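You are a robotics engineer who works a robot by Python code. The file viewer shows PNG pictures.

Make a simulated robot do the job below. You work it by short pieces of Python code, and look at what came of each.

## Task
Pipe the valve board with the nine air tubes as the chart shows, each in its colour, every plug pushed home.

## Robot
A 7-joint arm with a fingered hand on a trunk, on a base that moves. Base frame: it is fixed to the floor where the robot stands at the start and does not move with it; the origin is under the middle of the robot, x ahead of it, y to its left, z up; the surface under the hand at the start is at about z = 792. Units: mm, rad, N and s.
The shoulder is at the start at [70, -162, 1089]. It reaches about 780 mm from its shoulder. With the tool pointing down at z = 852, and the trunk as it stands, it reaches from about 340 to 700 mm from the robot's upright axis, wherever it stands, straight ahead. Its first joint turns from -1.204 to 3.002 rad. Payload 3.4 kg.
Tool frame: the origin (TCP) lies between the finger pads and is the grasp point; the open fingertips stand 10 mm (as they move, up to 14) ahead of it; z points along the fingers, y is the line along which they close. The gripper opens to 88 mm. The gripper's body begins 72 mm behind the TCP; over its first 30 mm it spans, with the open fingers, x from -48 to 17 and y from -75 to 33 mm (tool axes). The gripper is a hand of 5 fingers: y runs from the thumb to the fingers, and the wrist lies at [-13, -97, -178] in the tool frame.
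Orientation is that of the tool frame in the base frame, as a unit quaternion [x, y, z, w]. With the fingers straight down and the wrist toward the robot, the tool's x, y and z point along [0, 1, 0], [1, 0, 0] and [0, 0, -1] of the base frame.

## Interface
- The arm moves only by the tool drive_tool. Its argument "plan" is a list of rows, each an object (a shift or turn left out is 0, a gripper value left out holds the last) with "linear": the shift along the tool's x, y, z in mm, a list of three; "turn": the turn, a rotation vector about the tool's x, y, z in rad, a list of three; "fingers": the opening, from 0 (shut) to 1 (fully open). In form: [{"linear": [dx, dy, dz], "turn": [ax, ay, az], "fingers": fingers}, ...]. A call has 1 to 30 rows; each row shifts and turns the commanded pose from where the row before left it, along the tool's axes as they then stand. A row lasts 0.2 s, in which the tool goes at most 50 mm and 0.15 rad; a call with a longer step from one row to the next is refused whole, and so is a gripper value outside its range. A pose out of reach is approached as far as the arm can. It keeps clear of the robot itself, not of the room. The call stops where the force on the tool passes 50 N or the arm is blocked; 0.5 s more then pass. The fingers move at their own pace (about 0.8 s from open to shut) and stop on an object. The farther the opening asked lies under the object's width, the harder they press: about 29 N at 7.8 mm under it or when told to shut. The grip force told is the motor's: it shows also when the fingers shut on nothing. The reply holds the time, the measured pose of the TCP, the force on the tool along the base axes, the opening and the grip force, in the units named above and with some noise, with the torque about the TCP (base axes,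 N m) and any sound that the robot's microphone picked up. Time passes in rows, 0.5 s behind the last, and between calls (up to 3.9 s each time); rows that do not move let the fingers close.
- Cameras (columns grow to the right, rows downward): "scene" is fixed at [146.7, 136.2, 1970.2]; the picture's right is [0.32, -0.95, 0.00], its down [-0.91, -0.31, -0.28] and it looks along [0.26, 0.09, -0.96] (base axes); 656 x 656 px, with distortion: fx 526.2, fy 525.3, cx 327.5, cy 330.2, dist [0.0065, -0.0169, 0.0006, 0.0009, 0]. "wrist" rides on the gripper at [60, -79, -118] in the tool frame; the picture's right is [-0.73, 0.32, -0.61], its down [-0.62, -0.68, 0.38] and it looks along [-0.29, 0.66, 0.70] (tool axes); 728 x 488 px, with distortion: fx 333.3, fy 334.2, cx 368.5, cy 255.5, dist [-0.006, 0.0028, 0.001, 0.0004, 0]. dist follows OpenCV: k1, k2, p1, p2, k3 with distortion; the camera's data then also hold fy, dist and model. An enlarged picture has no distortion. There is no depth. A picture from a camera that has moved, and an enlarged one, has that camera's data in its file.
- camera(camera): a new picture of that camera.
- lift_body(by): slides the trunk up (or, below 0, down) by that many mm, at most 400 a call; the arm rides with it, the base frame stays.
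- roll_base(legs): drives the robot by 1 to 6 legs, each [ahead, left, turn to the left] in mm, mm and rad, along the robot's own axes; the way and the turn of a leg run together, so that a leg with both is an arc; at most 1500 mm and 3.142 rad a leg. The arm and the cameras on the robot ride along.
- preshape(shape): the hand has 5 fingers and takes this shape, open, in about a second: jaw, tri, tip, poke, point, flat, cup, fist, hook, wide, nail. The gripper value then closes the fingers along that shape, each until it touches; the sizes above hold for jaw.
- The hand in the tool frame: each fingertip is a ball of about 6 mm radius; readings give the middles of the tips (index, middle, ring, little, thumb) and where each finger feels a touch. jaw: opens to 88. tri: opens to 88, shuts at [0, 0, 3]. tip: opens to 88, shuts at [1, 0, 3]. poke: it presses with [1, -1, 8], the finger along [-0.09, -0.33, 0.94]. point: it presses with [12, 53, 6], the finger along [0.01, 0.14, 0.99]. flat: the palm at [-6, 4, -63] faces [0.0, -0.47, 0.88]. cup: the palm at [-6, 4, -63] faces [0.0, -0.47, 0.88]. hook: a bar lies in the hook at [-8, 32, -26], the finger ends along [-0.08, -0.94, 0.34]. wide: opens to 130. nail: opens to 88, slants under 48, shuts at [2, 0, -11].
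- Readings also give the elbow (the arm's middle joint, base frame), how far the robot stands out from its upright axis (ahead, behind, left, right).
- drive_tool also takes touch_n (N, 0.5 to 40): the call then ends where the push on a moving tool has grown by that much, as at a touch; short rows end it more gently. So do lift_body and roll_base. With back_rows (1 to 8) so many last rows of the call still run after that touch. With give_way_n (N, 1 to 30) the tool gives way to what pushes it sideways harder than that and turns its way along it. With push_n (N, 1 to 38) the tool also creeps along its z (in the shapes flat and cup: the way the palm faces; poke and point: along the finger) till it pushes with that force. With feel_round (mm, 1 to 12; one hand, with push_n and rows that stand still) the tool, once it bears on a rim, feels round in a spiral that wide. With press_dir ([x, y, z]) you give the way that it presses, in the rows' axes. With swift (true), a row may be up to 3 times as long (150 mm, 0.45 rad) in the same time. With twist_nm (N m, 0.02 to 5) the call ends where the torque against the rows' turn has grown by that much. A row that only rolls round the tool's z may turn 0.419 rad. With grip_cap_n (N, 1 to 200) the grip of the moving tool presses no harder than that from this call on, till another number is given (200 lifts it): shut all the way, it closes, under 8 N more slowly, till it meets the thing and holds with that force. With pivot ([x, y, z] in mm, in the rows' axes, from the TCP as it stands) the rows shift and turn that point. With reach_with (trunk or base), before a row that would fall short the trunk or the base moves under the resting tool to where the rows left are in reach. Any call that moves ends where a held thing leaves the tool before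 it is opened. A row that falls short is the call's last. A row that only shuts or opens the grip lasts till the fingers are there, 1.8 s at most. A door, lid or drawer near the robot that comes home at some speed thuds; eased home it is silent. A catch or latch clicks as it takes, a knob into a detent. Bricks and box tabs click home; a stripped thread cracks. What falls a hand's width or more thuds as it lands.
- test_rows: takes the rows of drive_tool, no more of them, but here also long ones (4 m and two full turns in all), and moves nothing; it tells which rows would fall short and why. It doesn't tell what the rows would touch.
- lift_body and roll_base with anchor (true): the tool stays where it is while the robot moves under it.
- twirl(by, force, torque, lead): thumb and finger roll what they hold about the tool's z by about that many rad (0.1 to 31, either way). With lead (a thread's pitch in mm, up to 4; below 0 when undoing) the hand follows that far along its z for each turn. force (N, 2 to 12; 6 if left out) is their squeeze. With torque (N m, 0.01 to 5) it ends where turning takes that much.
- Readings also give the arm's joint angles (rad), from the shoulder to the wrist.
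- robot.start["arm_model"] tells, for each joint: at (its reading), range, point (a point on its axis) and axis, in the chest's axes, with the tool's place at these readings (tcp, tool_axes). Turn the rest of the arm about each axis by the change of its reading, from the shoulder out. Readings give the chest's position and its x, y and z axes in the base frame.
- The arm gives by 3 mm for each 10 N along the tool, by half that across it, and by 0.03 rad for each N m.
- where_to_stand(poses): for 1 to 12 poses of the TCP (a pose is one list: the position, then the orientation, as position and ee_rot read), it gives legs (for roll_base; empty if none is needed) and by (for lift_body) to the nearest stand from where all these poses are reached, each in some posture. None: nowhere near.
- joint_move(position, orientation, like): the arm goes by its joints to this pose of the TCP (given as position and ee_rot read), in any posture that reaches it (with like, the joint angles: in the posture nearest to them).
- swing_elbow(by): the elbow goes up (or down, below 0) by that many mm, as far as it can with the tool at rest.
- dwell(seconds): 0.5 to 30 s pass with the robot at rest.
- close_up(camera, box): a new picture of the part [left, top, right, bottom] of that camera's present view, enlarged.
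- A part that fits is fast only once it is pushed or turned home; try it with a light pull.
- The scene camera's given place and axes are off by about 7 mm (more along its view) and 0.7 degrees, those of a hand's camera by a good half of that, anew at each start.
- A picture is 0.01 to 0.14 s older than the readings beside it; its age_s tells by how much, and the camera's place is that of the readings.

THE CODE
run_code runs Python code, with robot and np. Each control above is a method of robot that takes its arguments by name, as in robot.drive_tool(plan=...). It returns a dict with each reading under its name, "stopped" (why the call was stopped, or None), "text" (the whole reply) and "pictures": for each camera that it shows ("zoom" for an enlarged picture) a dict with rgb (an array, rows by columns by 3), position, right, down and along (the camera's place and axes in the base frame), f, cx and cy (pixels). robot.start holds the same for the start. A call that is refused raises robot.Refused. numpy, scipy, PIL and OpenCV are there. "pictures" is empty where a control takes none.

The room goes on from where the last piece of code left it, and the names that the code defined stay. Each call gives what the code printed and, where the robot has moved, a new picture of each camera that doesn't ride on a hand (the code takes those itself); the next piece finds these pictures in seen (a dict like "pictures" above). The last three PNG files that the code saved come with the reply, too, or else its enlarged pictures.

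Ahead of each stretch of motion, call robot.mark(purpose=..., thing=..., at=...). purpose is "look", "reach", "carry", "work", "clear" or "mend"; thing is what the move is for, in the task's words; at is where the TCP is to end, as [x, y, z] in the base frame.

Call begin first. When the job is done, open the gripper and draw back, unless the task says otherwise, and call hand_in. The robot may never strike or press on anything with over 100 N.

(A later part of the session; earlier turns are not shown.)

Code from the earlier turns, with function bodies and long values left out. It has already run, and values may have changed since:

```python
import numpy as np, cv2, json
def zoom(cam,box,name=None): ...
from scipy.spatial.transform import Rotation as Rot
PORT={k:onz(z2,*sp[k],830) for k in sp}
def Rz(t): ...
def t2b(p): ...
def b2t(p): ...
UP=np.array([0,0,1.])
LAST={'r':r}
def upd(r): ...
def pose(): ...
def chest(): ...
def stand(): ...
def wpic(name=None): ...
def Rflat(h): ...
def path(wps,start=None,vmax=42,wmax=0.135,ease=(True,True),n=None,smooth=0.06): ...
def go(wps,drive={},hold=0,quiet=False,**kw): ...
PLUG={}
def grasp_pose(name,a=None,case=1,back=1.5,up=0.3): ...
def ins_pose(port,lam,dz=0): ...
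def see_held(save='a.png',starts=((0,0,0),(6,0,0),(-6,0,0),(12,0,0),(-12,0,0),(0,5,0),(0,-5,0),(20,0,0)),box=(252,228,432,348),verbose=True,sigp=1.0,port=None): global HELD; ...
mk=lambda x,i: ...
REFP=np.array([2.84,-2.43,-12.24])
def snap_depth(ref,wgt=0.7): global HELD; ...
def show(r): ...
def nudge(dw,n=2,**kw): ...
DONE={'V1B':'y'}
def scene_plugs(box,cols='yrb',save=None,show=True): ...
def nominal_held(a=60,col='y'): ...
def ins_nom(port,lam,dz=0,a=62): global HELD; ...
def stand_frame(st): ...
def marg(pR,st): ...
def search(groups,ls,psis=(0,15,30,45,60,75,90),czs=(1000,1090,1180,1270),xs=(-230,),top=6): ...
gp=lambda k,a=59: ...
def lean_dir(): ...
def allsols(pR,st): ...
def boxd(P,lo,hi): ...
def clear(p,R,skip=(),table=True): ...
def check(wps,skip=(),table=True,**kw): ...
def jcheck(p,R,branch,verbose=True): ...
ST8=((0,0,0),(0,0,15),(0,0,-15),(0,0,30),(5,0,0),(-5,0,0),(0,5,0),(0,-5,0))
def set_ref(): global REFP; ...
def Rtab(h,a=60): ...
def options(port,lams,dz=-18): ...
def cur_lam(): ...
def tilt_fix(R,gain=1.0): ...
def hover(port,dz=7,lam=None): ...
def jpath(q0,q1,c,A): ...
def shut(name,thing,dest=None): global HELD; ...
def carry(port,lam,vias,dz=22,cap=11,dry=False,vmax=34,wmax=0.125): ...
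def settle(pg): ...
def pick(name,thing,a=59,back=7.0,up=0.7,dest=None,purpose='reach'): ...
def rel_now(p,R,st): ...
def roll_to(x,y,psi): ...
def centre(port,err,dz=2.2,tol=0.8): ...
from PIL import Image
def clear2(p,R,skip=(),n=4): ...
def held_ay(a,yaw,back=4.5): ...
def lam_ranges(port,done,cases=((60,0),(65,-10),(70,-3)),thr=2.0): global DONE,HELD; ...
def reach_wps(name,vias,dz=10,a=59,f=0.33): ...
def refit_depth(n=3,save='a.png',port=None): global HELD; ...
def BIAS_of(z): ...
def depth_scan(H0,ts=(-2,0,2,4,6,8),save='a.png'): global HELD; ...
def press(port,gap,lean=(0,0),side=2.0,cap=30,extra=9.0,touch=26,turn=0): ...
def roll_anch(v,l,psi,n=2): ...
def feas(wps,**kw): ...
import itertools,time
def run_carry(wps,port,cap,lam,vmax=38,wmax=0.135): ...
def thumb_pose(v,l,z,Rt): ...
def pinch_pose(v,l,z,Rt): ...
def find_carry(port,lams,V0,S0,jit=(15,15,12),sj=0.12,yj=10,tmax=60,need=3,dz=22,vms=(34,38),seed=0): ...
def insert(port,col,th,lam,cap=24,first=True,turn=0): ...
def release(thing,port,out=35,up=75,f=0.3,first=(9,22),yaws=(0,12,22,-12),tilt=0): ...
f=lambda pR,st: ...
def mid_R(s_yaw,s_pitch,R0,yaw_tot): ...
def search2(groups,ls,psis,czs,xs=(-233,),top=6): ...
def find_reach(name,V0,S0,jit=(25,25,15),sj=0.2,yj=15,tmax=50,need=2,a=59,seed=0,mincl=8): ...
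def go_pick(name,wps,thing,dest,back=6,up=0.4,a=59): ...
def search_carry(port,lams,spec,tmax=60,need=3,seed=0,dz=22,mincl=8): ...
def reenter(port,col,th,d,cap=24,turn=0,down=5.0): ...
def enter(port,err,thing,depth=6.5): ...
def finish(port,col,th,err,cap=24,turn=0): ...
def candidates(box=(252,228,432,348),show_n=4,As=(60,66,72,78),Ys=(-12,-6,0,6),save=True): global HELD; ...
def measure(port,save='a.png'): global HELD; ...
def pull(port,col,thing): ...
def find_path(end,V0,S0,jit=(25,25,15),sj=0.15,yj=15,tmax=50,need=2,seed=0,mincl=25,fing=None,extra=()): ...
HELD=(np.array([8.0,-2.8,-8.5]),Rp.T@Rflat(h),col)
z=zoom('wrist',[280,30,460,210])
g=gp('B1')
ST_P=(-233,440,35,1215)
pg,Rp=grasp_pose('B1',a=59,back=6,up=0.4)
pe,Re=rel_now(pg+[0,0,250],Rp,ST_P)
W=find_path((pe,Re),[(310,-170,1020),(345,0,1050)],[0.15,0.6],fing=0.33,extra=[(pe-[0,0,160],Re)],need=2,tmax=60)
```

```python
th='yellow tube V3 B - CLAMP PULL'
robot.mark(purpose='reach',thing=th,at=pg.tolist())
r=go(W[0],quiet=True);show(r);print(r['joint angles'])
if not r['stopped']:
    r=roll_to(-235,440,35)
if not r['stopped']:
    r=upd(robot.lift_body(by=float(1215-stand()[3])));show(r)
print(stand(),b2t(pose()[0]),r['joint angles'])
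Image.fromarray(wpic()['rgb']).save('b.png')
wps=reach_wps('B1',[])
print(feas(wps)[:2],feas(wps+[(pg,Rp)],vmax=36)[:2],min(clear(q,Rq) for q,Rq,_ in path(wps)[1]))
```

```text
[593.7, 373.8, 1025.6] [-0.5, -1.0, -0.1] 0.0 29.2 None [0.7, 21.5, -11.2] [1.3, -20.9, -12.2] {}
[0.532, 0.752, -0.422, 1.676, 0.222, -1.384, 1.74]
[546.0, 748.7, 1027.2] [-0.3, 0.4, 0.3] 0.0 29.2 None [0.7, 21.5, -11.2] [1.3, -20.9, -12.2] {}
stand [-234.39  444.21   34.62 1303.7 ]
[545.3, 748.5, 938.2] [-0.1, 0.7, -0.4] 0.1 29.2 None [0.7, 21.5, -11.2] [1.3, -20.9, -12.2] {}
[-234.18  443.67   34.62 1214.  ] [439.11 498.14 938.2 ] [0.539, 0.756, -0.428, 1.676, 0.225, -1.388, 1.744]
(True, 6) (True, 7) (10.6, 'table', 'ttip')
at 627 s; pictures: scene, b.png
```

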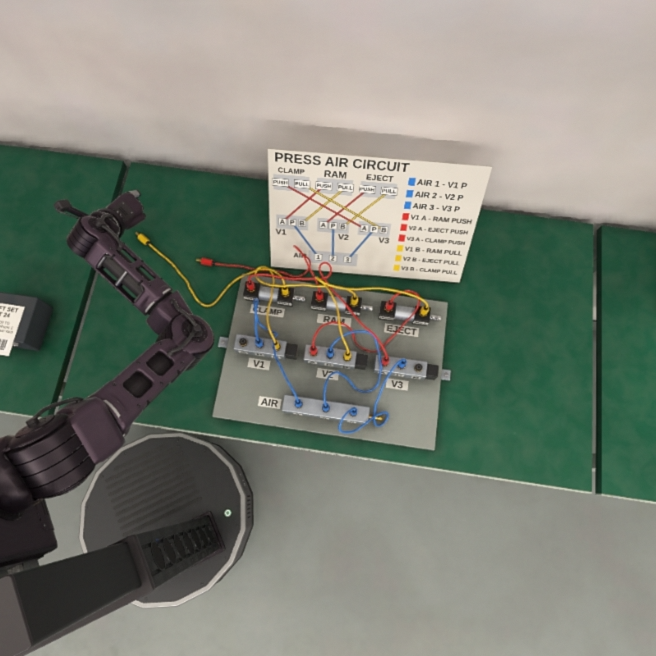

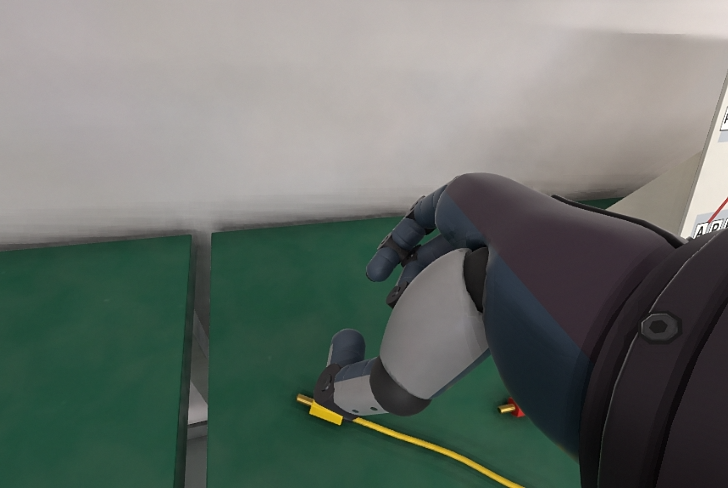

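```python
print('elbow',b2t(LAST['r']['elbow']),[(s[0],s[3]) for s in allsols((pg,Rp),stand())])
def shut(name,thing,dest=None):
    global HELD
    r=upd(robot.drive_tool(plan=[{'fingers':0.0},{'linear':[0,0,0]},{'linear':[0,0,0]}],grip_cap_n=5));LAST['f']=0;show(r)
    c,h,col=PLUG[name];p_,R_=pose();HELD=(R_.T@(c-p_)+[0.5,-2,-1.0],R_.T@Rflat(h),col)
    if dest is not None: robot.mark(purpose='carry',thing=thing,at=list(map(float,dest)))
    r=go([(p_+[0,0,14],R_)],vmax=7,drive=dict(grip_cap_n=9),quiet=True);show(r)
    tp=np.array(r['fingertips']);HELD[0][1]=(tp[0][1]+tp[4][1])/2
    z=see_held('a.png',starts=ST8,sigp=2.5);set_ref();d=HELD[1][:,2];print('deeper than the tips by %.1f'%((REFP-np.array([2.5,-2.4,-11.5]))@np.array([d[2],0,-d[0]])));return True
SKEW=[]
ok=go_pick('B1',wps,th,PORT['V3B']+[0,0,25]);print(ok,'elbow',b2t(LAST['r']['elbow']))
```

```text
elbow [ 145.82  266.38 1026.1 ] [('norm', array([ 44., 466., 957.])), ('flip-', array([ 59., 374., 941.])), ('flip+', array([ 174.,  283., 1058.]))]
[547.0, 748.7, 784.7] [-0.3, 0.0, 0.1] 0.0 29.2 None [2.1, 21.2, -10.9] [1.3, -20.9, -12.2] {}
[0.424, 0.595, -0.497, 1.267, 0.007, -0.956, 1.861]
B1 wrist [547.69 749.49 787.  ] 67.9 d [-0.57 -0.74] 1.7 (99, 0.03, 0.11)
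[548.4, 747.4, 778.5] [0.5, -0.1, -0.6] 0.1 29.2 None [2.1, 21.2, -10.9] [1.3, -20.9, -12.2] {}
off [ 1.01 -0.54  1.61]
[546.8, 746.7, 776.9] [-0.1, 0.3, 0.7] 0.1 29.5 None [2.1, 21.2, -10.9] [1.3, -20.9, -12.2] {'touch': [[-2.7, 17.2, -4.9], None, None, None, [-2.7, -22.6, -4.7]]}
[546.7, 746.2, 776.5] [-0.8, -0.2, 1.5] 0.1 16.0 None [2.6, 8.8, -10.2] [2.6, -19.1, -12.2] {'mean force': [0.21, 0.12, 1.27], 'touch': [[0.2, 8.0, -7.6], None, None, None, [-0.4, -20.3, -6.8]]}
[547.1, 746.7, 791.5] [-0.2, 0.2, 0.0] 4.5 8.9 None [4.6, 7.3, -9.8] [2.2, -15.9, -11.2] {'touch': [[3.2, 3.4, -10.8], None, None, None, [1.2, -12.5, -10.0]]}
held c [ 9.81 -5.33 -9.86] a 59.8 yaw -4.6 hexx [ 0.31 -0.69 -0.65] tip [33.06 -7.52  3.7 ] +- [0.03 0.03 0.08] (86, 0.03, -0.06) [71, 71, 70, 70, 70] | world axis [0.3  0.95 0.01]
pinch on axis [  3.48  -4.74 -13.55] behind centre 7.4
deeper than the tips by 2.3
True elbow [115.86 288.07 986.5 ]
at 633 s; pictures: scene, b.png, a.png
```

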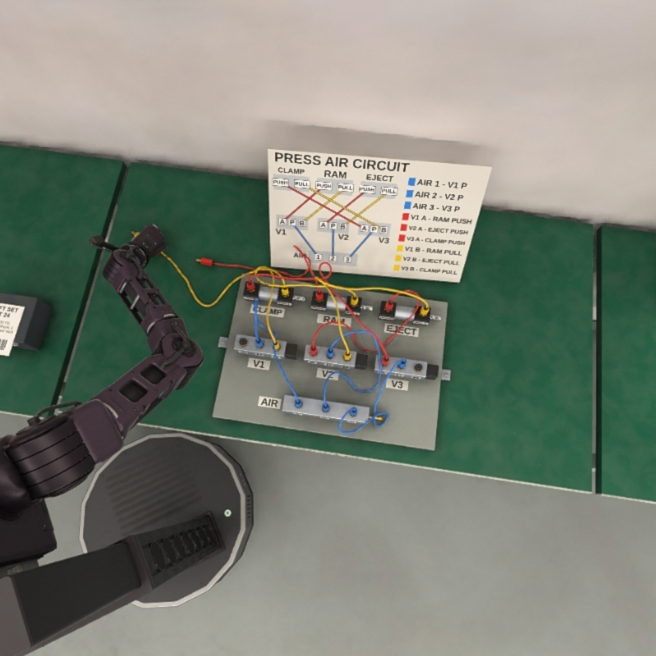

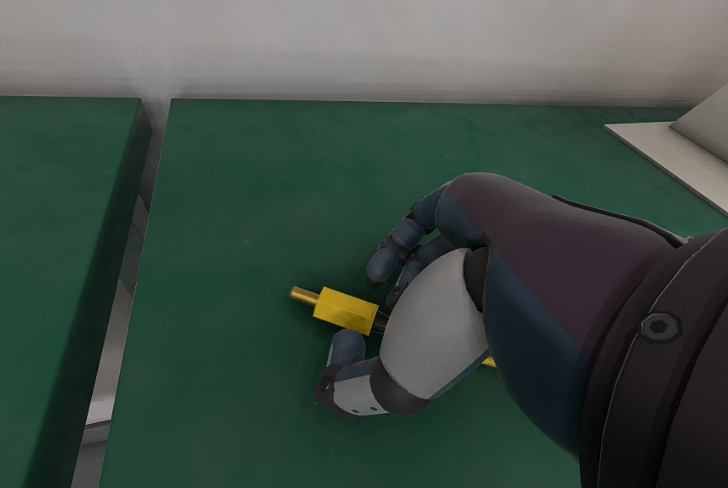

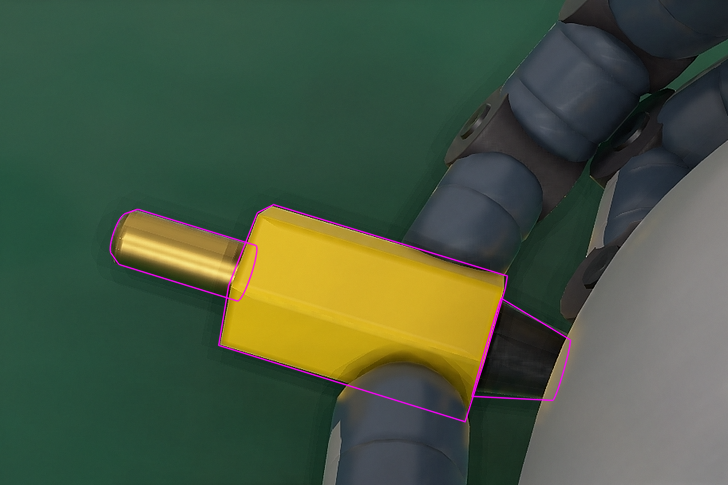

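```python
def rel_full(p,R,st):
    c,A=chest();c2,A2=stand_frame(st);A=Rz(np.arctan2(A[1,0],A[0,0]));return c+A@A2.T@(p-c2),A@A2.T@R
p0,R0=pose()
for st in [(-233,-130,35,1300),(-233,-130,30,1300),(-233,-150,35,1300),(-233,-110,30,1300),(-233,-130,30,1270)]:
    print(st,[[(s[0],s[1]) for s in allsols(ins_nom('V3B',lam,-16,a=68),st)] for lam in (214,222)])
p1,R1=ins_pose('V3B',220,22)
print(np.degrees(Rot.from_matrix(mid_R(1,1,R0,164)@R1.T).as_rotvec()))
```

```text
(-233, -130, 35, 1300) [[('norm', 0.63), ('flip-', 0.47), ('flip+', 0.48)], [('norm', 0.52), ('flip-', 0.38), ('flip+', 0.38)]]
(-233, -130, 30, 1300) [[('norm', 0.68), ('flip-', 0.5), ('flip+', 0.5)], [('norm', 0.55), ('flip-', 0.39), ('flip+', 0.4)]]
(-233, -150, 35, 1300) [[('norm', 0.68), ('flip-', 0.52), ('flip+', 0.53)], [('norm', 0.58), ('flip-', 0.41), ('flip+', 0.43)]]
(-233, -110, 30, 1300) [[('norm', 0.62), ('flip-', 0.45), ('flip+', 0.45)], [('norm', 0.49), ('flip-', 0.36), ('flip+', 0.35)]]
(-233, -130, 30, 1270) [[('norm', 0.72), ('flip-', 0.53), ('flip+', 0.54)], [('norm', 0.61), ('flip-', 0.45), ('flip+', 0.42)]]
[-3.33 -3.45  4.43]
at 633 s; pictures: none, as the robot has not moved
```

```python
ST_I=(-233,-135,33,1290);s0=stand();dzc=ST_I[3]-s0[3];ST_H=(s0[0],s0[1],s0[2],ST_I[3])
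cH,AH=stand_frame(ST_H);cI,AI=stand_frame(ST_I)
ride=lambda p:cI+AI@AH.T@(p-cH)
print('high pose rides to',b2t(ride(t2b((255,430,1100)))))
rng=np.random.default_rng(1);U=rng.uniform;res=[];bad={};t0=time.time();k=0
while time.time()-t0<90 and len(res)<4:
    s=min(1,k/3);k+=1
    sy=0.62+s*U(-.2,.25);sp=0.8+s*U(-.2,.2);lam=217+s*U(-3,5)
    H=np.array([255,430,1105])+s*U(-1,1,3)*[15,10,15]
    V=[(np.array([400,480,985])+s*U(-1,1,3)*15,0.15*sy+s*U(-.05,.1),0.3*sp+s*U(-.1,.15)),(np.array([320,455,1070])+s*U(-1,1,3)*15,0.55*sy+s*U(-.1,.1),0.7*sp+s*U(-.15,.15)),(H,sy,sp)]
    up_w=[(t2b(v)-UP*dzc,mid_R(a,b,R0,164)) for v,a,b in V]
    ok,n,t=feas(up_w,vmax=36)
    if not ok: kk='up'+t[t.find(':',20):][:22];bad[kk]=bad.get(kk,0)+1;continue
    pe,Re=rel_full(*ins_pose('V3B',lam,-16),ST_I);pf,_=rel_full(*ins_pose('V3B',lam,110),ST_I)
    ok,n2,t=feas(up_w+[(pf,Re),(pe,Re)],vmax=48,wmax=0.148)
    if not ok: kk='down'+t[t.find(':',20):][:22];bad[kk]=bad.get(kk,0)+1;continue
    res.append((lam,V,up_w));print(round(lam),[(v.round().tolist(),round(a,2),round(b,2)) for v,a,b in V],n,n2)
print(bad)
```

```text
high pose rides to [ 255.6  -162.46 1100.  ]
216 [([390.0, 479.0, 997.0], 0.13, 0.26), ([306.0, 460.0, 1083.0], 0.5, 0.61), ([259.0, 436.0, 1119.0], 0.8, 0.71)] 22 26
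220 [([410.0, 470.0, 981.0], 0.11, 0.28), ([310.0, 452.0, 1055.0], 0.35, 0.47), ([246.0, 437.0, 1092.0], 0.72, 0.7)] 20 26
215 [([401.0, 483.0, 971.0], 0.09, 0.28), ([322.0, 445.0, 1084.0], 0.36, 0.49), ([269.0, 431.0, 1113.0], 0.77, 0.7)] 22 26
220 [([391.0, 472.0, 985.0], 0.14, 0.21), ([321.0, 446.0, 1078.0], 0.37, 0.58), ([265.0, 424.0, 1109.0], 0.76, 0.65)] 21 27
{'up: joint 4 at its end (': 5, 'up: joint 4, 6 at its en': 3, 'up: joint 3, 6 at its en': 9, 'up: joint 3, 4, 6 at its': 1}
at 633 s; pictures: scene
```

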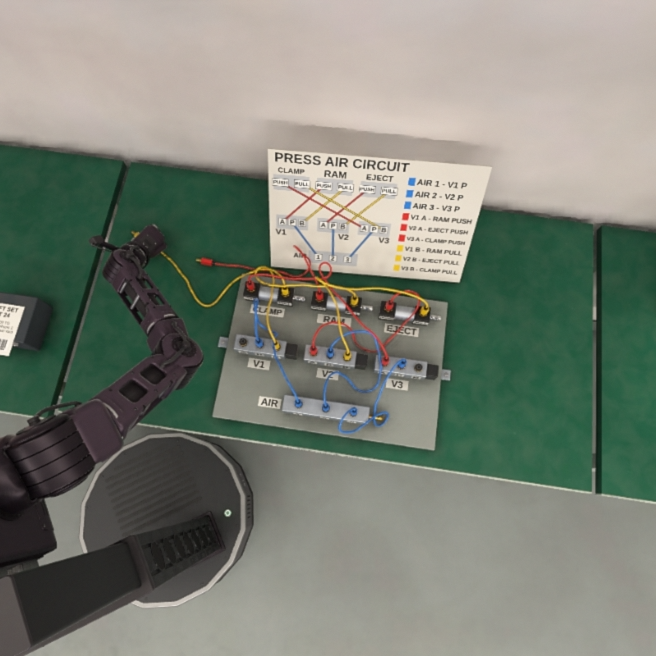

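```python
lam,V,up_w=res[3]
robot.mark(purpose='carry',thing=th,at=ins_pose('V3B',218,22)[0].tolist())
r=go(up_w,drive=dict(grip_cap_n=20),quiet=True,vmax=36);show(r);print(r['joint angles'])
if not r['stopped'] and np.linalg.norm(r['force'])<2.5:
    r=upd(robot.lift_body(by=float(dzc)));show(r)
print(stand(),b2t(pose()[0]),'elbow',b2t(r['elbow']))
z=see_held('a.png',starts=ST8);Image.fromarray(wpic()['rgb']).save('b.png');set_ref()
z=zoom('scene',[60,160,360,460]);Image.fromarray(z['rgb']).resize((1000,1000),Image.LANCZOS).save('c.png')
```

```text
[387.3, 642.3, 1031.5] [-0.4, 0.1, 0.0] 9.9 5.0 None [3.4, 5.2, -10.0] [1.7, -15.1, -10.7] {'touch': [[2.9, 3.3, -10.2], None, None, None, [1.9, -11.6, -9.3]]}
[1.281, 1.709, -1.386, 2.327, 1.323, -0.696, -0.44]
[386.7, 642.6, 1106.7] [0.2, 0.4, -0.1] 9.7 5.0 None [3.4, 5.2, -10.0] [1.7, -15.1, -10.7] {'touch': [[2.8, 3.2, -10.1], None, None, None, [2.0, -10.4, -10.5]]}
[-234.29  441.35   34.62 1290.4 ] [ 264.39  421.7  1106.7 ] elbow [  78.3    88.06 1294.4 ]
held c [ 9.97 -4.17 -9.  ] a 66.6 yaw -6.1 hexx [ 0.18 -0.77 -0.62] tip [34.61 -7.06  1.65] +- [0.03 0.08 0.13] (101, 0.01, -0.02) [92, 91, 91, 91, 90] | world axis [-0.58 -0.23 -0.78]
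pinch on axis [  2.68  -3.31 -12.16] behind centre 8.0
at 640 s; pictures: scene, a.png, b.png, c.png
```

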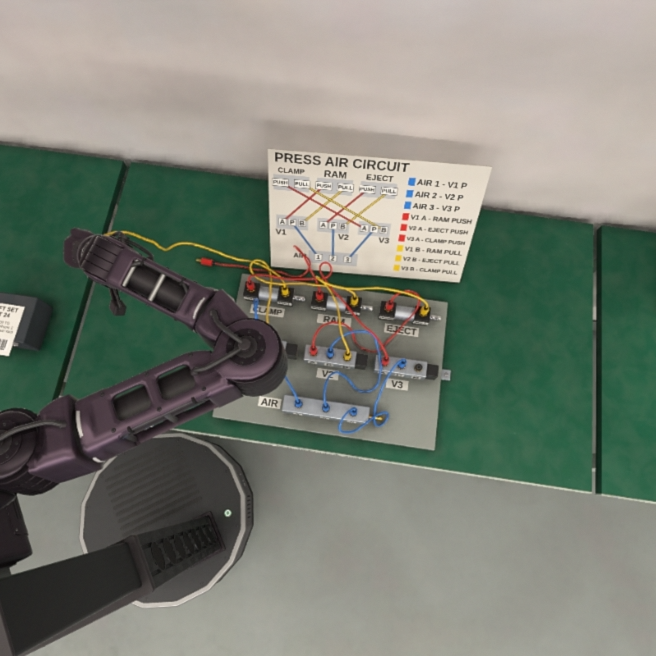

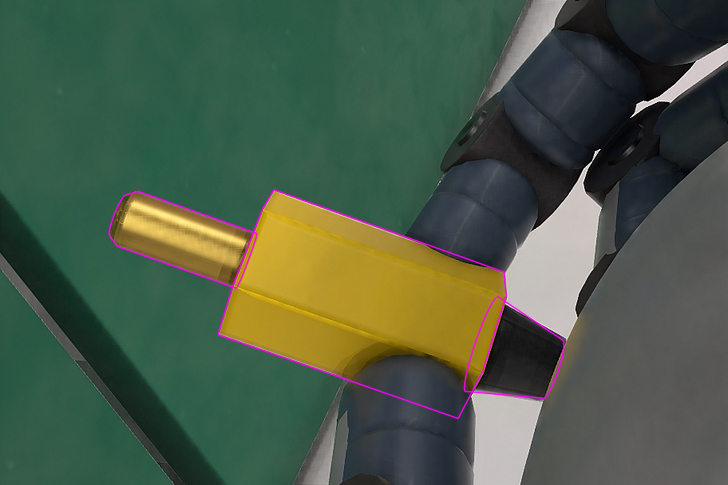

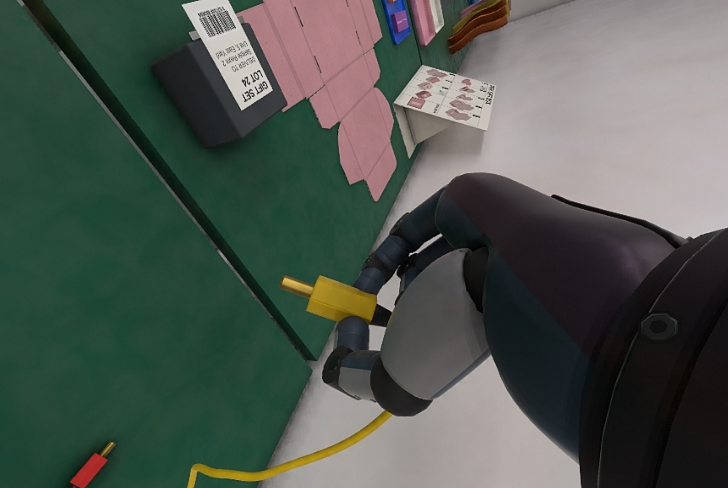

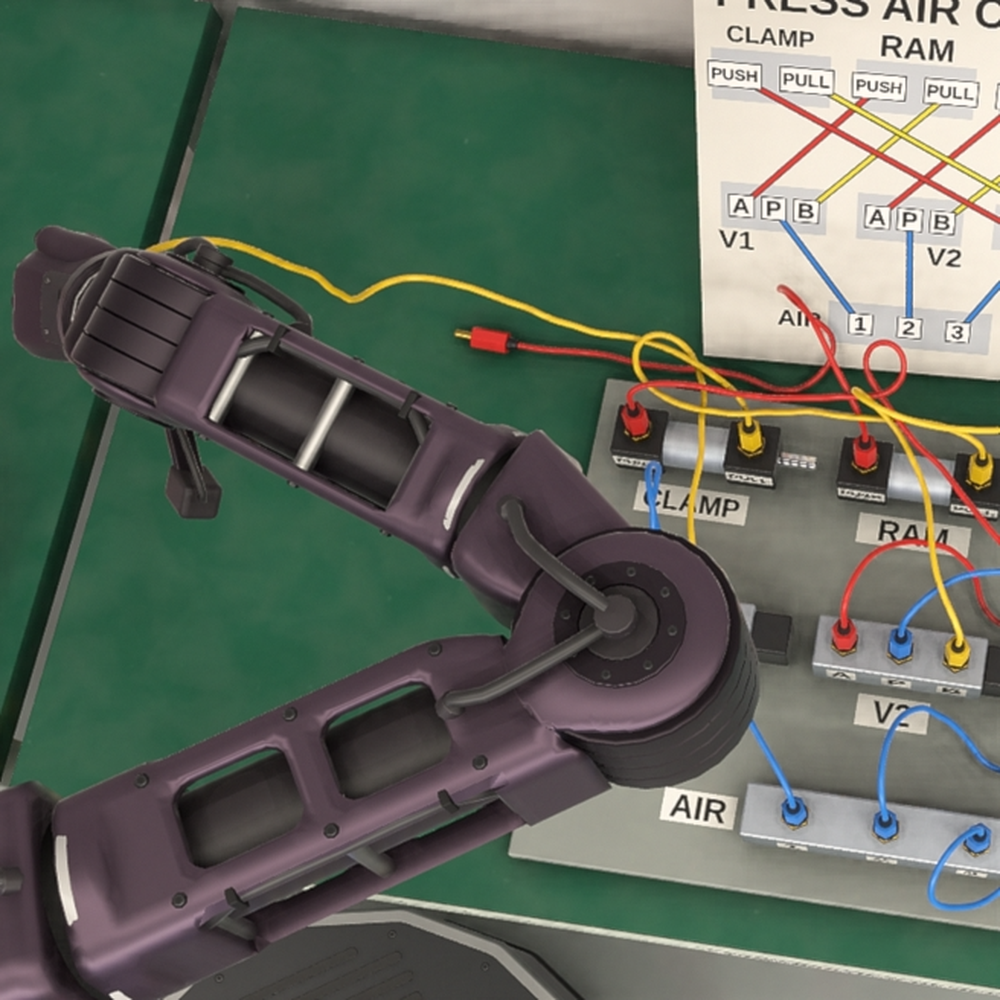

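```python
r=roll_to(-234,0,33.5)
print(b2t(pose()[0]))
z=see_held('a.png',starts=ST8);Image.fromarray(wpic()['rgb']).save('b.png');set_ref()
z=zoom('scene',[200,190,440,430]);Image.fromarray(z['rgb']).resize((1000,1000),Image.LANCZOS).save('c.png')
```

```text
[471.9, 192.8, 1105.6] [0.1, -0.2, -0.3] 9.4 5.0 None [3.4, 5.2, -10.0] [1.7, -15.1, -10.7] {'touch': [[2.7, 2.7, -10.4], None, None, None, [1.9, -10.8, -9.8]]}
stand [-230.37   -7.08   33.61 1291.5 ]
[ 269.39  -36.07 1105.6 ]
held c [10.11 -4.11 -8.61] a 71.8 yaw -8.0 hexx [-0.03 -0.94 -0.35] tip [35.5  -7.88 -0.25] +- [0.14 0.34 0.54] (103, 0.03, -0.11) [83, 83, 83, 83, 83] | world axis [-0.64 -0.26 -0.72]
pinch on axis [  2.31  -2.95 -11.17] behind centre 8.3
at 643 s; pictures: scene, a.png, b.png, c.png
```

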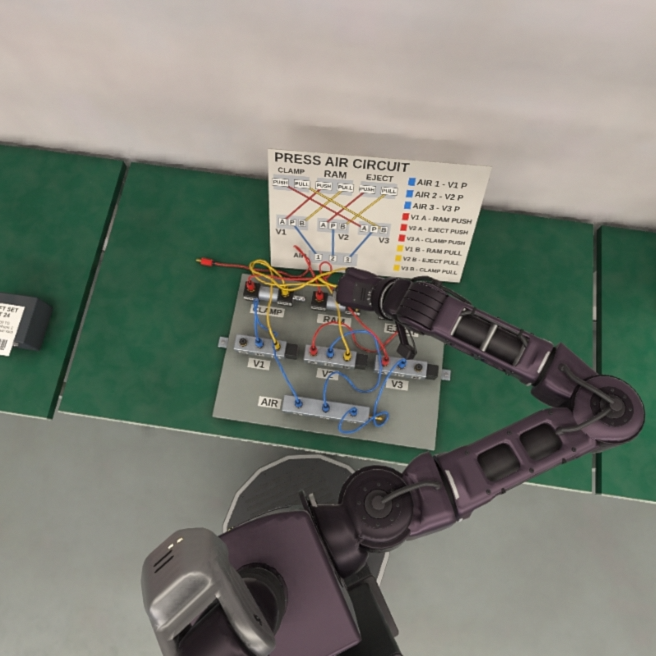

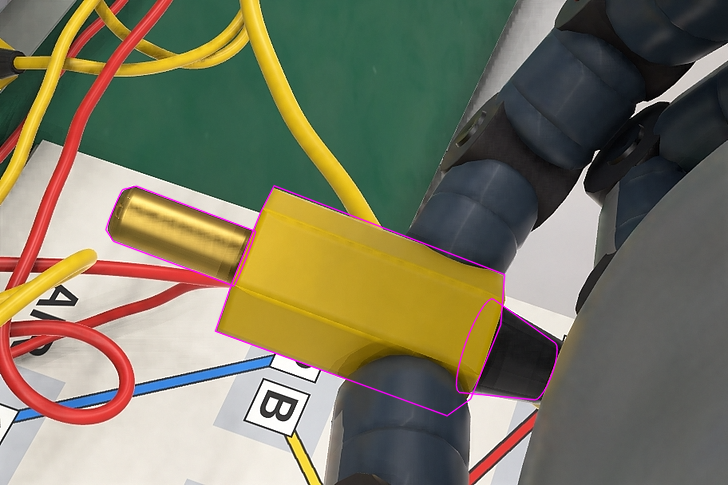

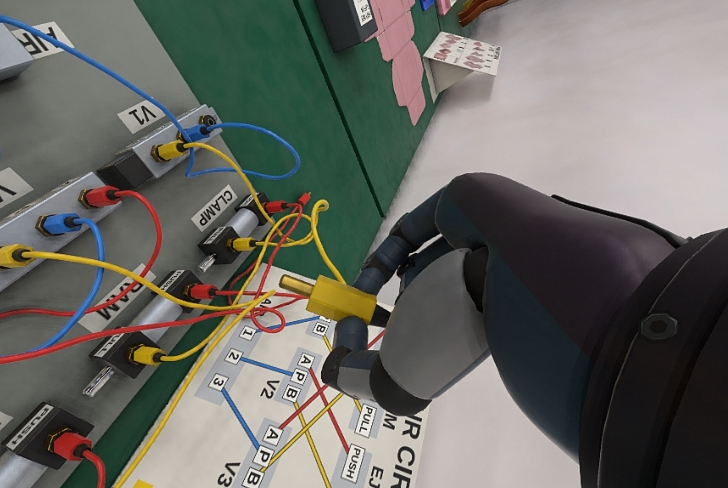

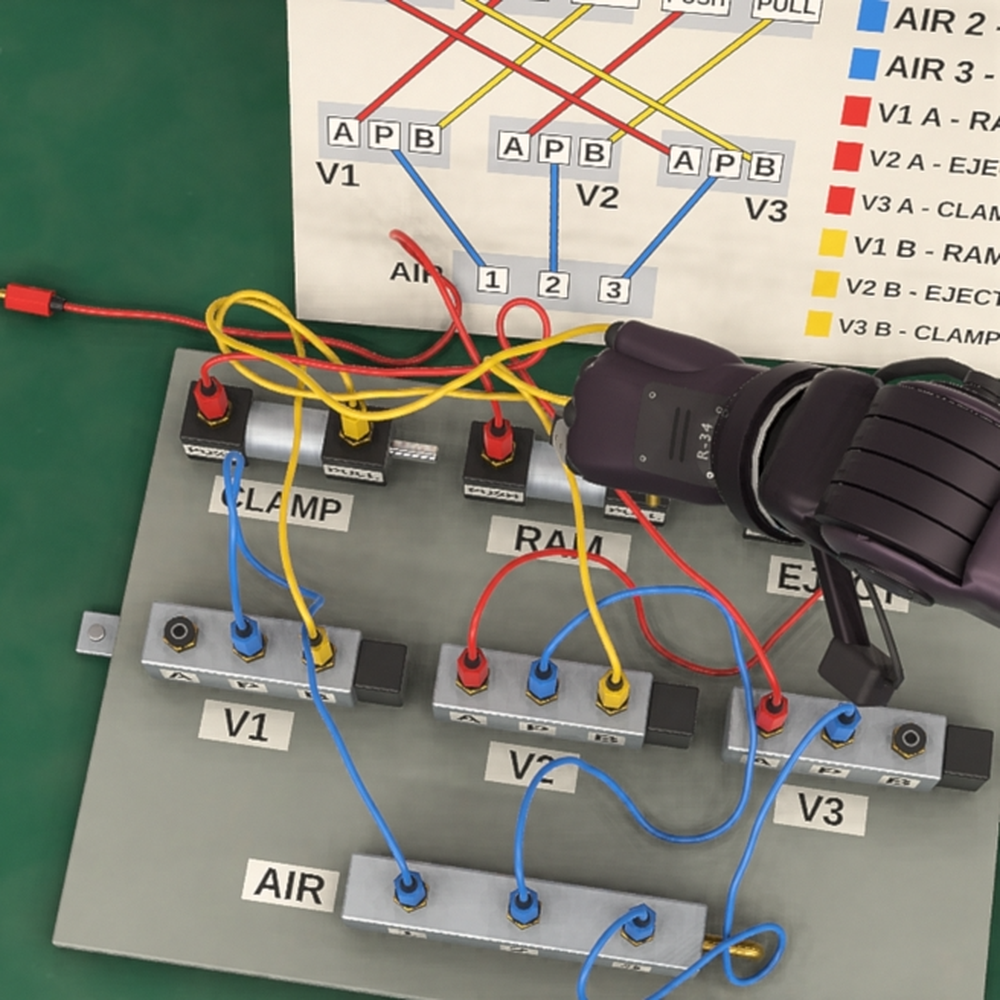

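```python
r=upd(robot.drive_tool(plan=[{'fingers':0.0},{'linear':[0,0,0]}],grip_cap_n=24));show(r)
z=see_held('a.png',starts=ST8);set_ref()
H_=HELD
for a_ in (72,80,86,92):
    HELD=held_ay(a_,-7)
    print(a_,[(lam,clear(*ins_pose('V3B',lam,-5),skip=('V3B',))) for lam in (212,218,226,236)])
HELD=H_
```

```text
[470.2, 193.8, 1106.0] [0.6, -0.2, -0.5] 10.8 5.7 None [3.4, 5.2, -10.0] [0.2, -14.7, -11.1] {'mean force': [-0.1, 0.06, 0.15], 'touch': [[2.4, 3.4, -9.8], None, None, None, [1.8, -11.1, -10.5]]}
held c [ 9.8  -4.16 -9.04] a 68.2 yaw -5.4 hexx [ 0.04 -0.94 -0.35] tip [34.76 -6.7   0.93] +- [0.22 0.53 0.84] (100, 0.02, -0.08) [85, 84, 84, 83, 83] | world axis [-0.61 -0.21 -0.77]
pinch on axis [  2.57  -3.42 -11.93] behind centre 7.8
72 [(212, (4.1, 'V3P', 'iDIP')), (218, (7.1, 'V3P', 'iDIP')), (226, (11.2, 'V3P', 'iDIP')), (236, (14.9, 'V3P', 'itip'))]
80 [(212, (4.6, 'V3P', 'iDIP')), (218, (7.6, 'V3P', 'iDIP')), (226, (11.7, 'V3P', 'iDIP')), (236, (15.4, 'V3P', 'itip'))]
86 [(212, (4.9, 'V3P', 'iDIP')), (218, (6.1, 'table', 'cam')), (226, (6.1, 'table', 'cam')), (236, (6.1, 'table', 'cam'))]
92 [(212, (-5.4, 'table', 'cam')), (218, (-5.4, 'table', 'cam')), (226, (-5.4, 'table', 'cam')), (236, (-5.4, 'table', 'cam'))]
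at 644 s; pictures: scene, a.png
```

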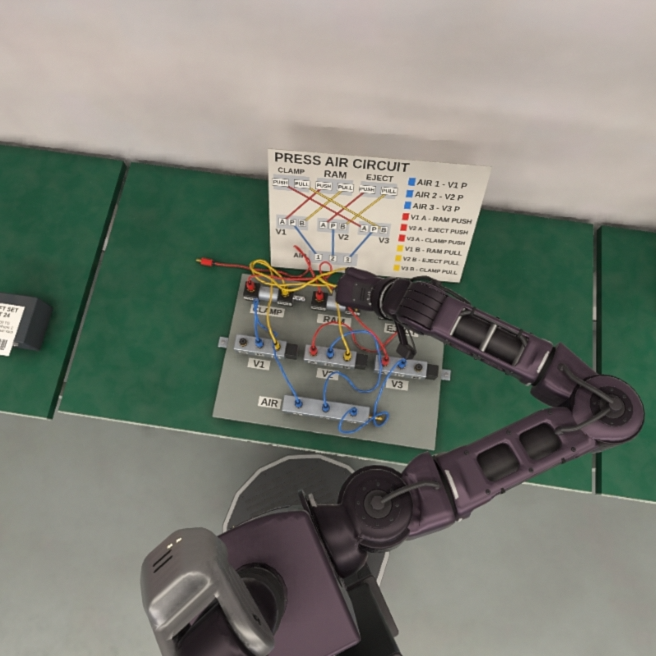

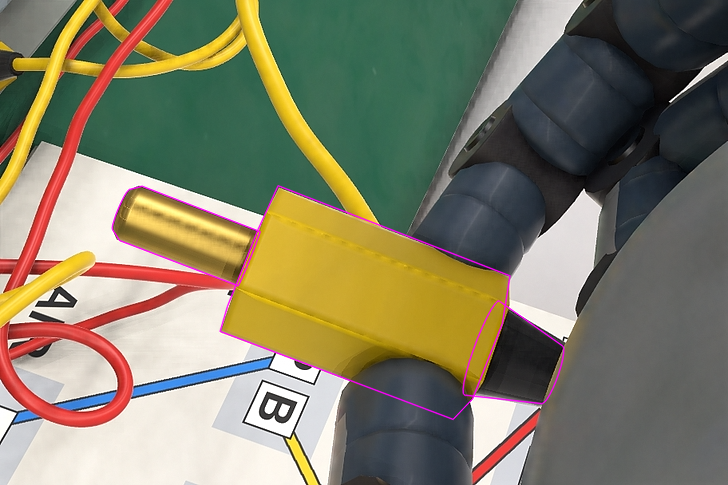

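```python
r=roll_to(-233,-130,33)
print(b2t(pose()[0]))
z=see_held('a.png',starts=ST8);Image.fromarray(wpic()['rgb']).save('b.png');set_ref()
z=zoom('scene',[200,190,440,430]);Image.fromarray(z['rgb']).resize((1000,1000),Image.LANCZOS).save('c.png')
options('V3B',(214,220,228))
```

```text
[490.3, 60.1, 1106.8] [-0.4, -0.1, -0.4] 11.3 5.7 None [3.1, 6.2, -11.0] [0.2, -14.7, -11.1] {'touch': [[2.1, 2.7, -10.2], None, None, None, [0.3, -10.8, -10.1]]}
stand [-234.72 -135.31   32.91 1291.3 ]
[ 264.24 -169.95 1106.8 ]
held c [  9.79  -5.05 -10.35] a 70.3 yaw -8.7 hexx [ 0.11 -0.76 -0.65] tip [34.93 -9.13 -1.37] +- [0.1  0.29 0.45] (106, 0.03, -0.14) [90, 88, 88, 88, 87] | world axis [-0.62 -0.26 -0.74]
pinch on axis [  2.75  -3.91 -12.87] behind centre 7.6
214 cam [ 150. -325.  825.] (3.2, 'V3P', 'iDIP') [('norm', 0.57), ('flip-', 0.41), ('flip+', 0.43)]
220 cam [ 163. -332.  825.] (6.4, 'V3P', 'iDIP') [('norm', 0.48), ('flip-', 0.35), ('flip+', 0.34)]
228 cam [ 182. -338.  825.] (10.2, 'V3P', 'itip') [('norm', 0.34), ('flip-', 0.24), ('flip+', 0.23)]
at 646 s; pictures: scene, a.png, b.png, c.png
```

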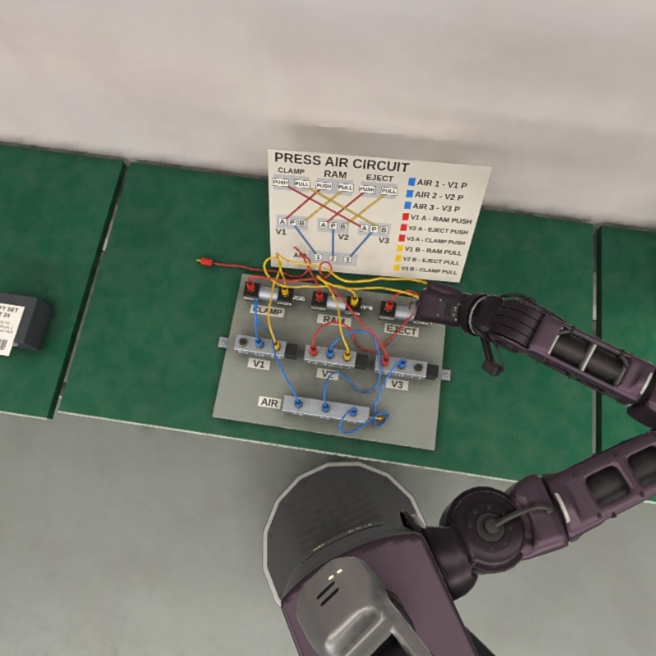

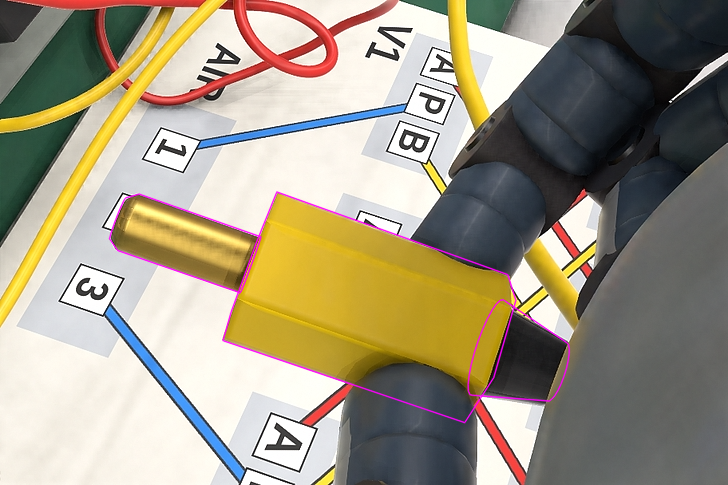

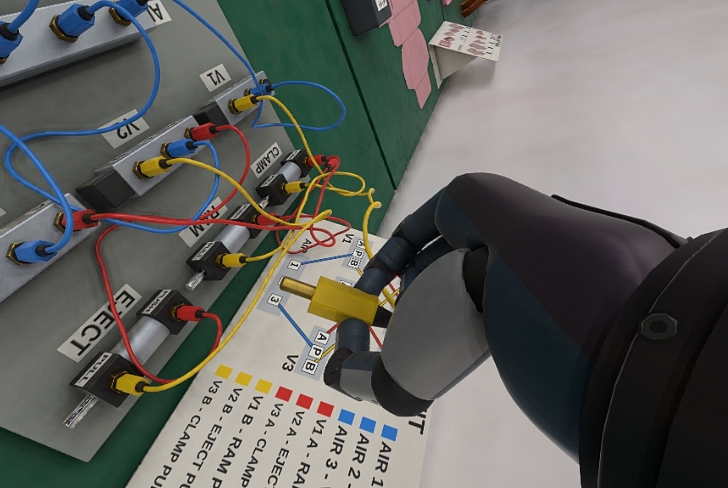

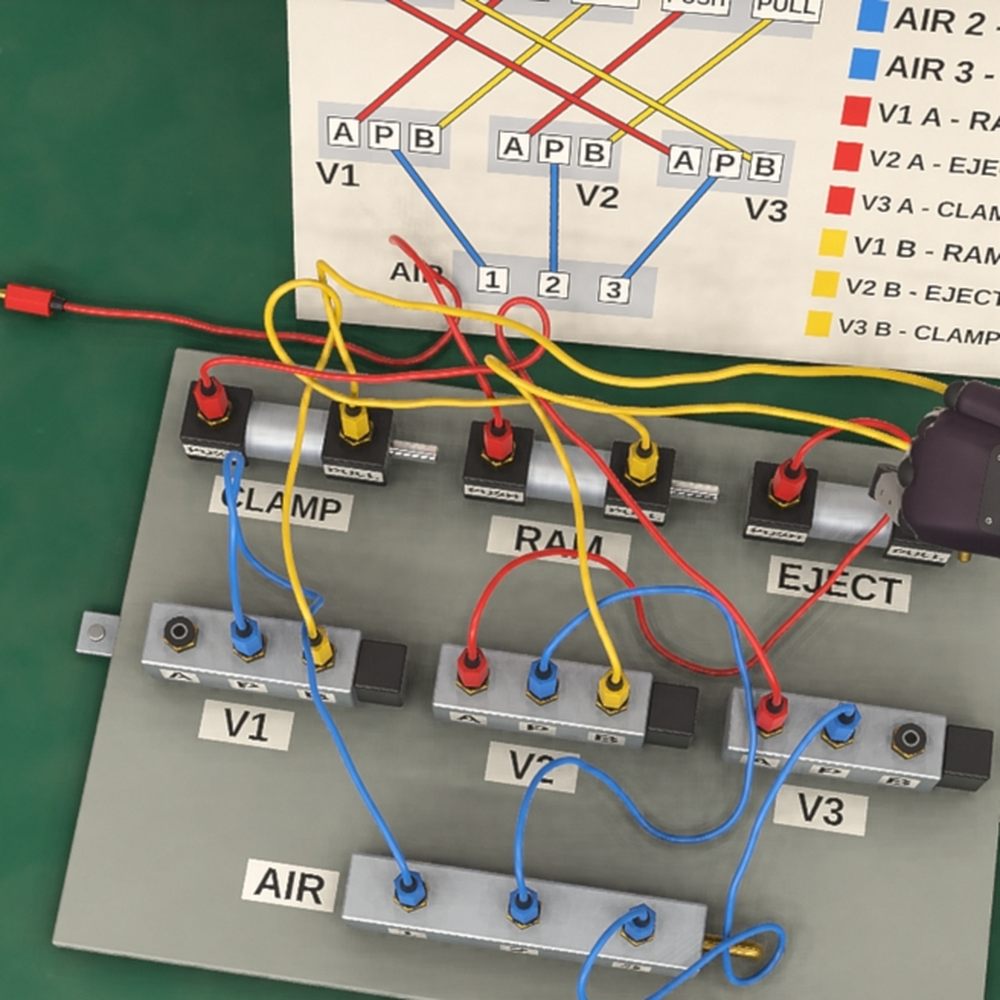

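```python
C=find_carry('V3B',[221,219,223,225],[(232,-190,1020),(214,-197,945)],[0.55,0.95],jit=(10,8,12),need=2,tmax=60)
if C:
    lam,wps=C[0]
    robot.mark(purpose='carry',thing=th,at=wps[-1][0].tolist())
    ok=run_carry(wps,'V3B',24,lam,vmax=34);print(ok)
```

```text
221 [[232.0, -190.0, 1020.0], [214.0, -197.0, 945.0]] [0.55 0.95] [0. 0.] 12
{}
(22.3, 'V3P', 'iDIP') True 11
[454.3, 32.5, 893.5] [0.3, 0.6, 0.1] 11.0 4.0 None [3.2, 5.8, -10.4] [1.7, -15.0, -11.6] {'touch': [[2.6, 2.7, -9.3], None, None, None, [2.0, -10.8, -9.6]]}
[0.813, 1.295, -2.138, 1.576, 0.962, 1.058, -1.25] elbow [ 128.7  -437.62 1203.6 ]
held c [10.44 -4.6  -9.8 ] a 71.3 yaw -5.1 hexx [ 0.16 -0.72 -0.67] tip [35.91 -7.01 -1.17] +- [0.14 0.37 0.56] (93, 0.09, -0.0) [56, 55, 54, 54, 54] | world axis [-0.06  0.02 -1.  ] tip-port [ 1.02  2.25 20.78]
pinch on axis [  2.68  -3.86 -12.43] behind centre 8.2
213 cam [ 152. -327.  829.] (3.8, 'V3P', 'iDIP') [('norm', 0.6), ('flip-', 0.44), ('flip+', 0.44)]
221 cam [ 170. -335.  829.] (8.0, 'V3P', 'iDIP') [('norm', 0.47), ('flip-', 0.34), ('flip+', 0.35)]
229 cam [ 189. -340.  829.] (11.5, 'V3P', 'itip') [('norm', 0.34), ('flip-', 0.25), ('flip+', 0.24)]
True
at 651 s; pictures: scene, a.png, b.png
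```

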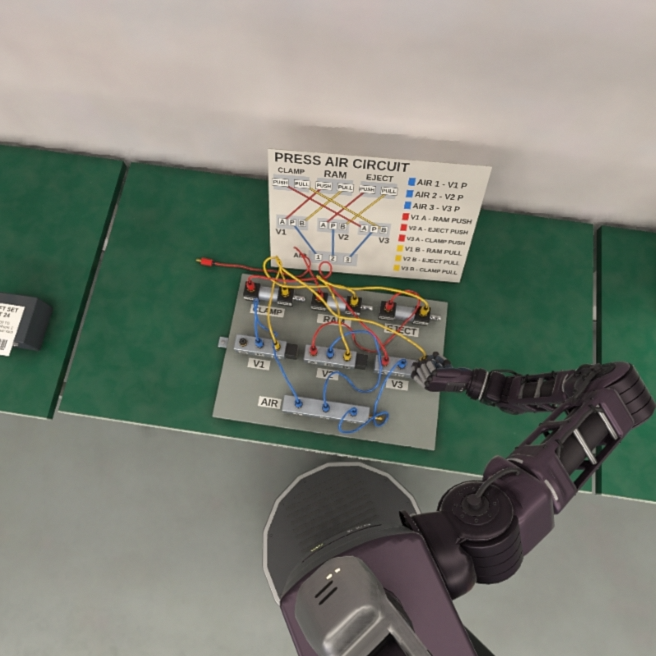

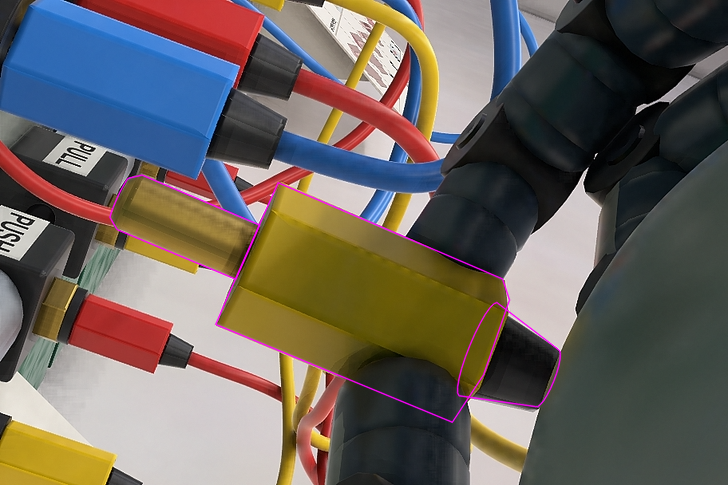

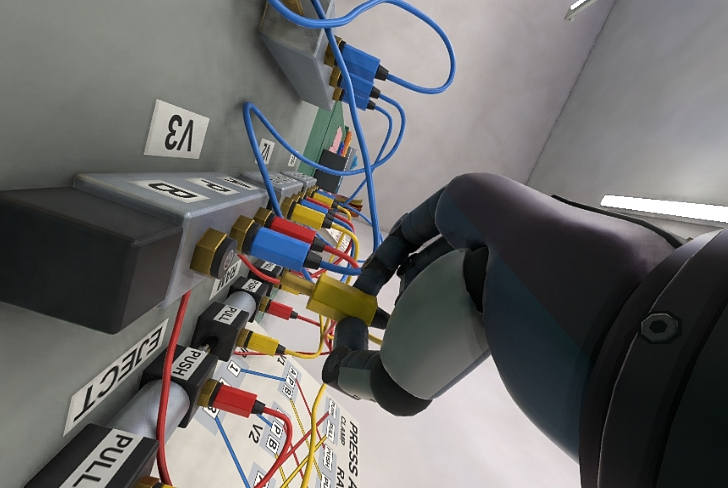

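```python
SKEW=[]
err=hover('V3B',7,221)
Image.fromarray(wpic()['rgb']).save('b.png');show(LAST['r'])
```

```text
a 73.0 yaw -4.8 (fingers -4.9) 69 (97, 0.04, 0.0) spread 1.5 axis [-0.03 -0.02 -1.  ] ring [-1.01  0.01 -0.09] 6.1 tip error [-1.99  1.08  6.34]
[451.4, 32.9, 880.1] [0.7, -0.7, -0.3] 11.5 4.2 None [3.5, 5.8, -9.7] [1.7, -15.0, -11.6] {'touch': [[3.2, 3.3, -9.6], None, None, None, [1.5, -11.3, -10.3]]}
at 653 s; pictures: scene, a.png, b.png
```

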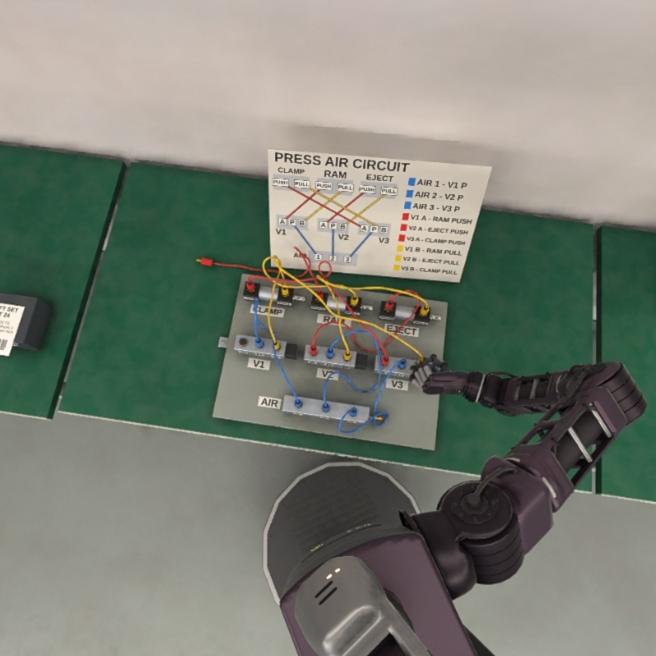

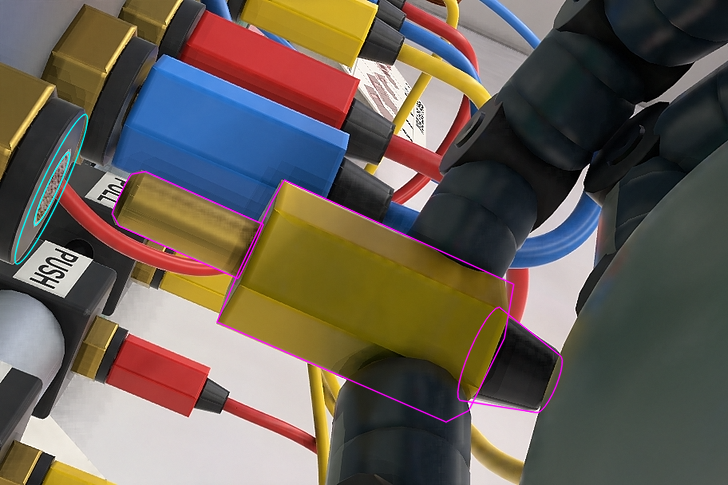

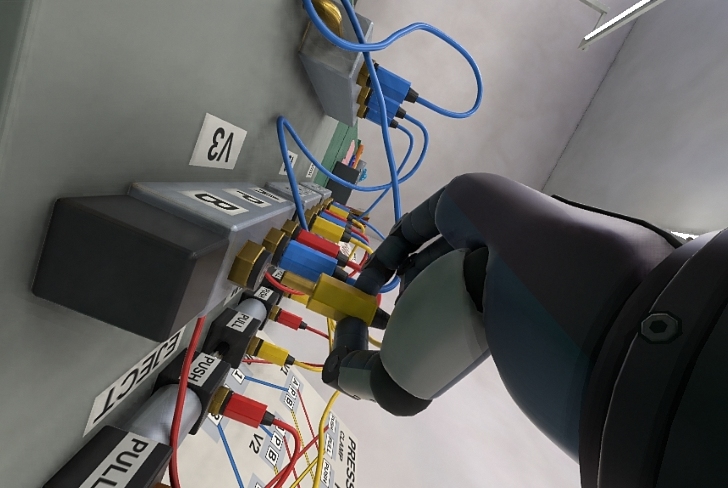

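```python
err=centre('V3B',err)
if np.linalg.norm(err[:2])<=1.3:
    ok=finish('V3B','y',th,err,turn=2);print(ok)
else: print('NOT CENTRED')
```

```text
a 74.7 yaw -5.3 (fingers -4.9) 71 (94, 0.05, 0.04) spread 0.6 axis [-0.02 -0.03 -1.  ] ring [ 1.47 -0.18  1.5 ] 5.6 tip error [ 0.26 -0.19  0.88]
[452.7, 34.7, 867.8] [-1.2, 1.6, 1.8] 11.2 4.8 None [3.5, 5.8, -9.7] [0.4, -15.4, -10.5] {'touch': [[2.6, 3.5, -10.2], None, None, None, [1.9, -11.1, -10.0]]}
depth about 6.2 drift [0.1 1.6]
gap 11.6 lean of top (deg) [1.07 1.71] shift [ 0.95 -0.15] (60, 0.05, 0.02) [(47, 11.6), (47, 11.5), (46, 10.5), (44, 13.8)]
NOT IN
False
at 655 s; pictures: scene, a.png, b.png
```

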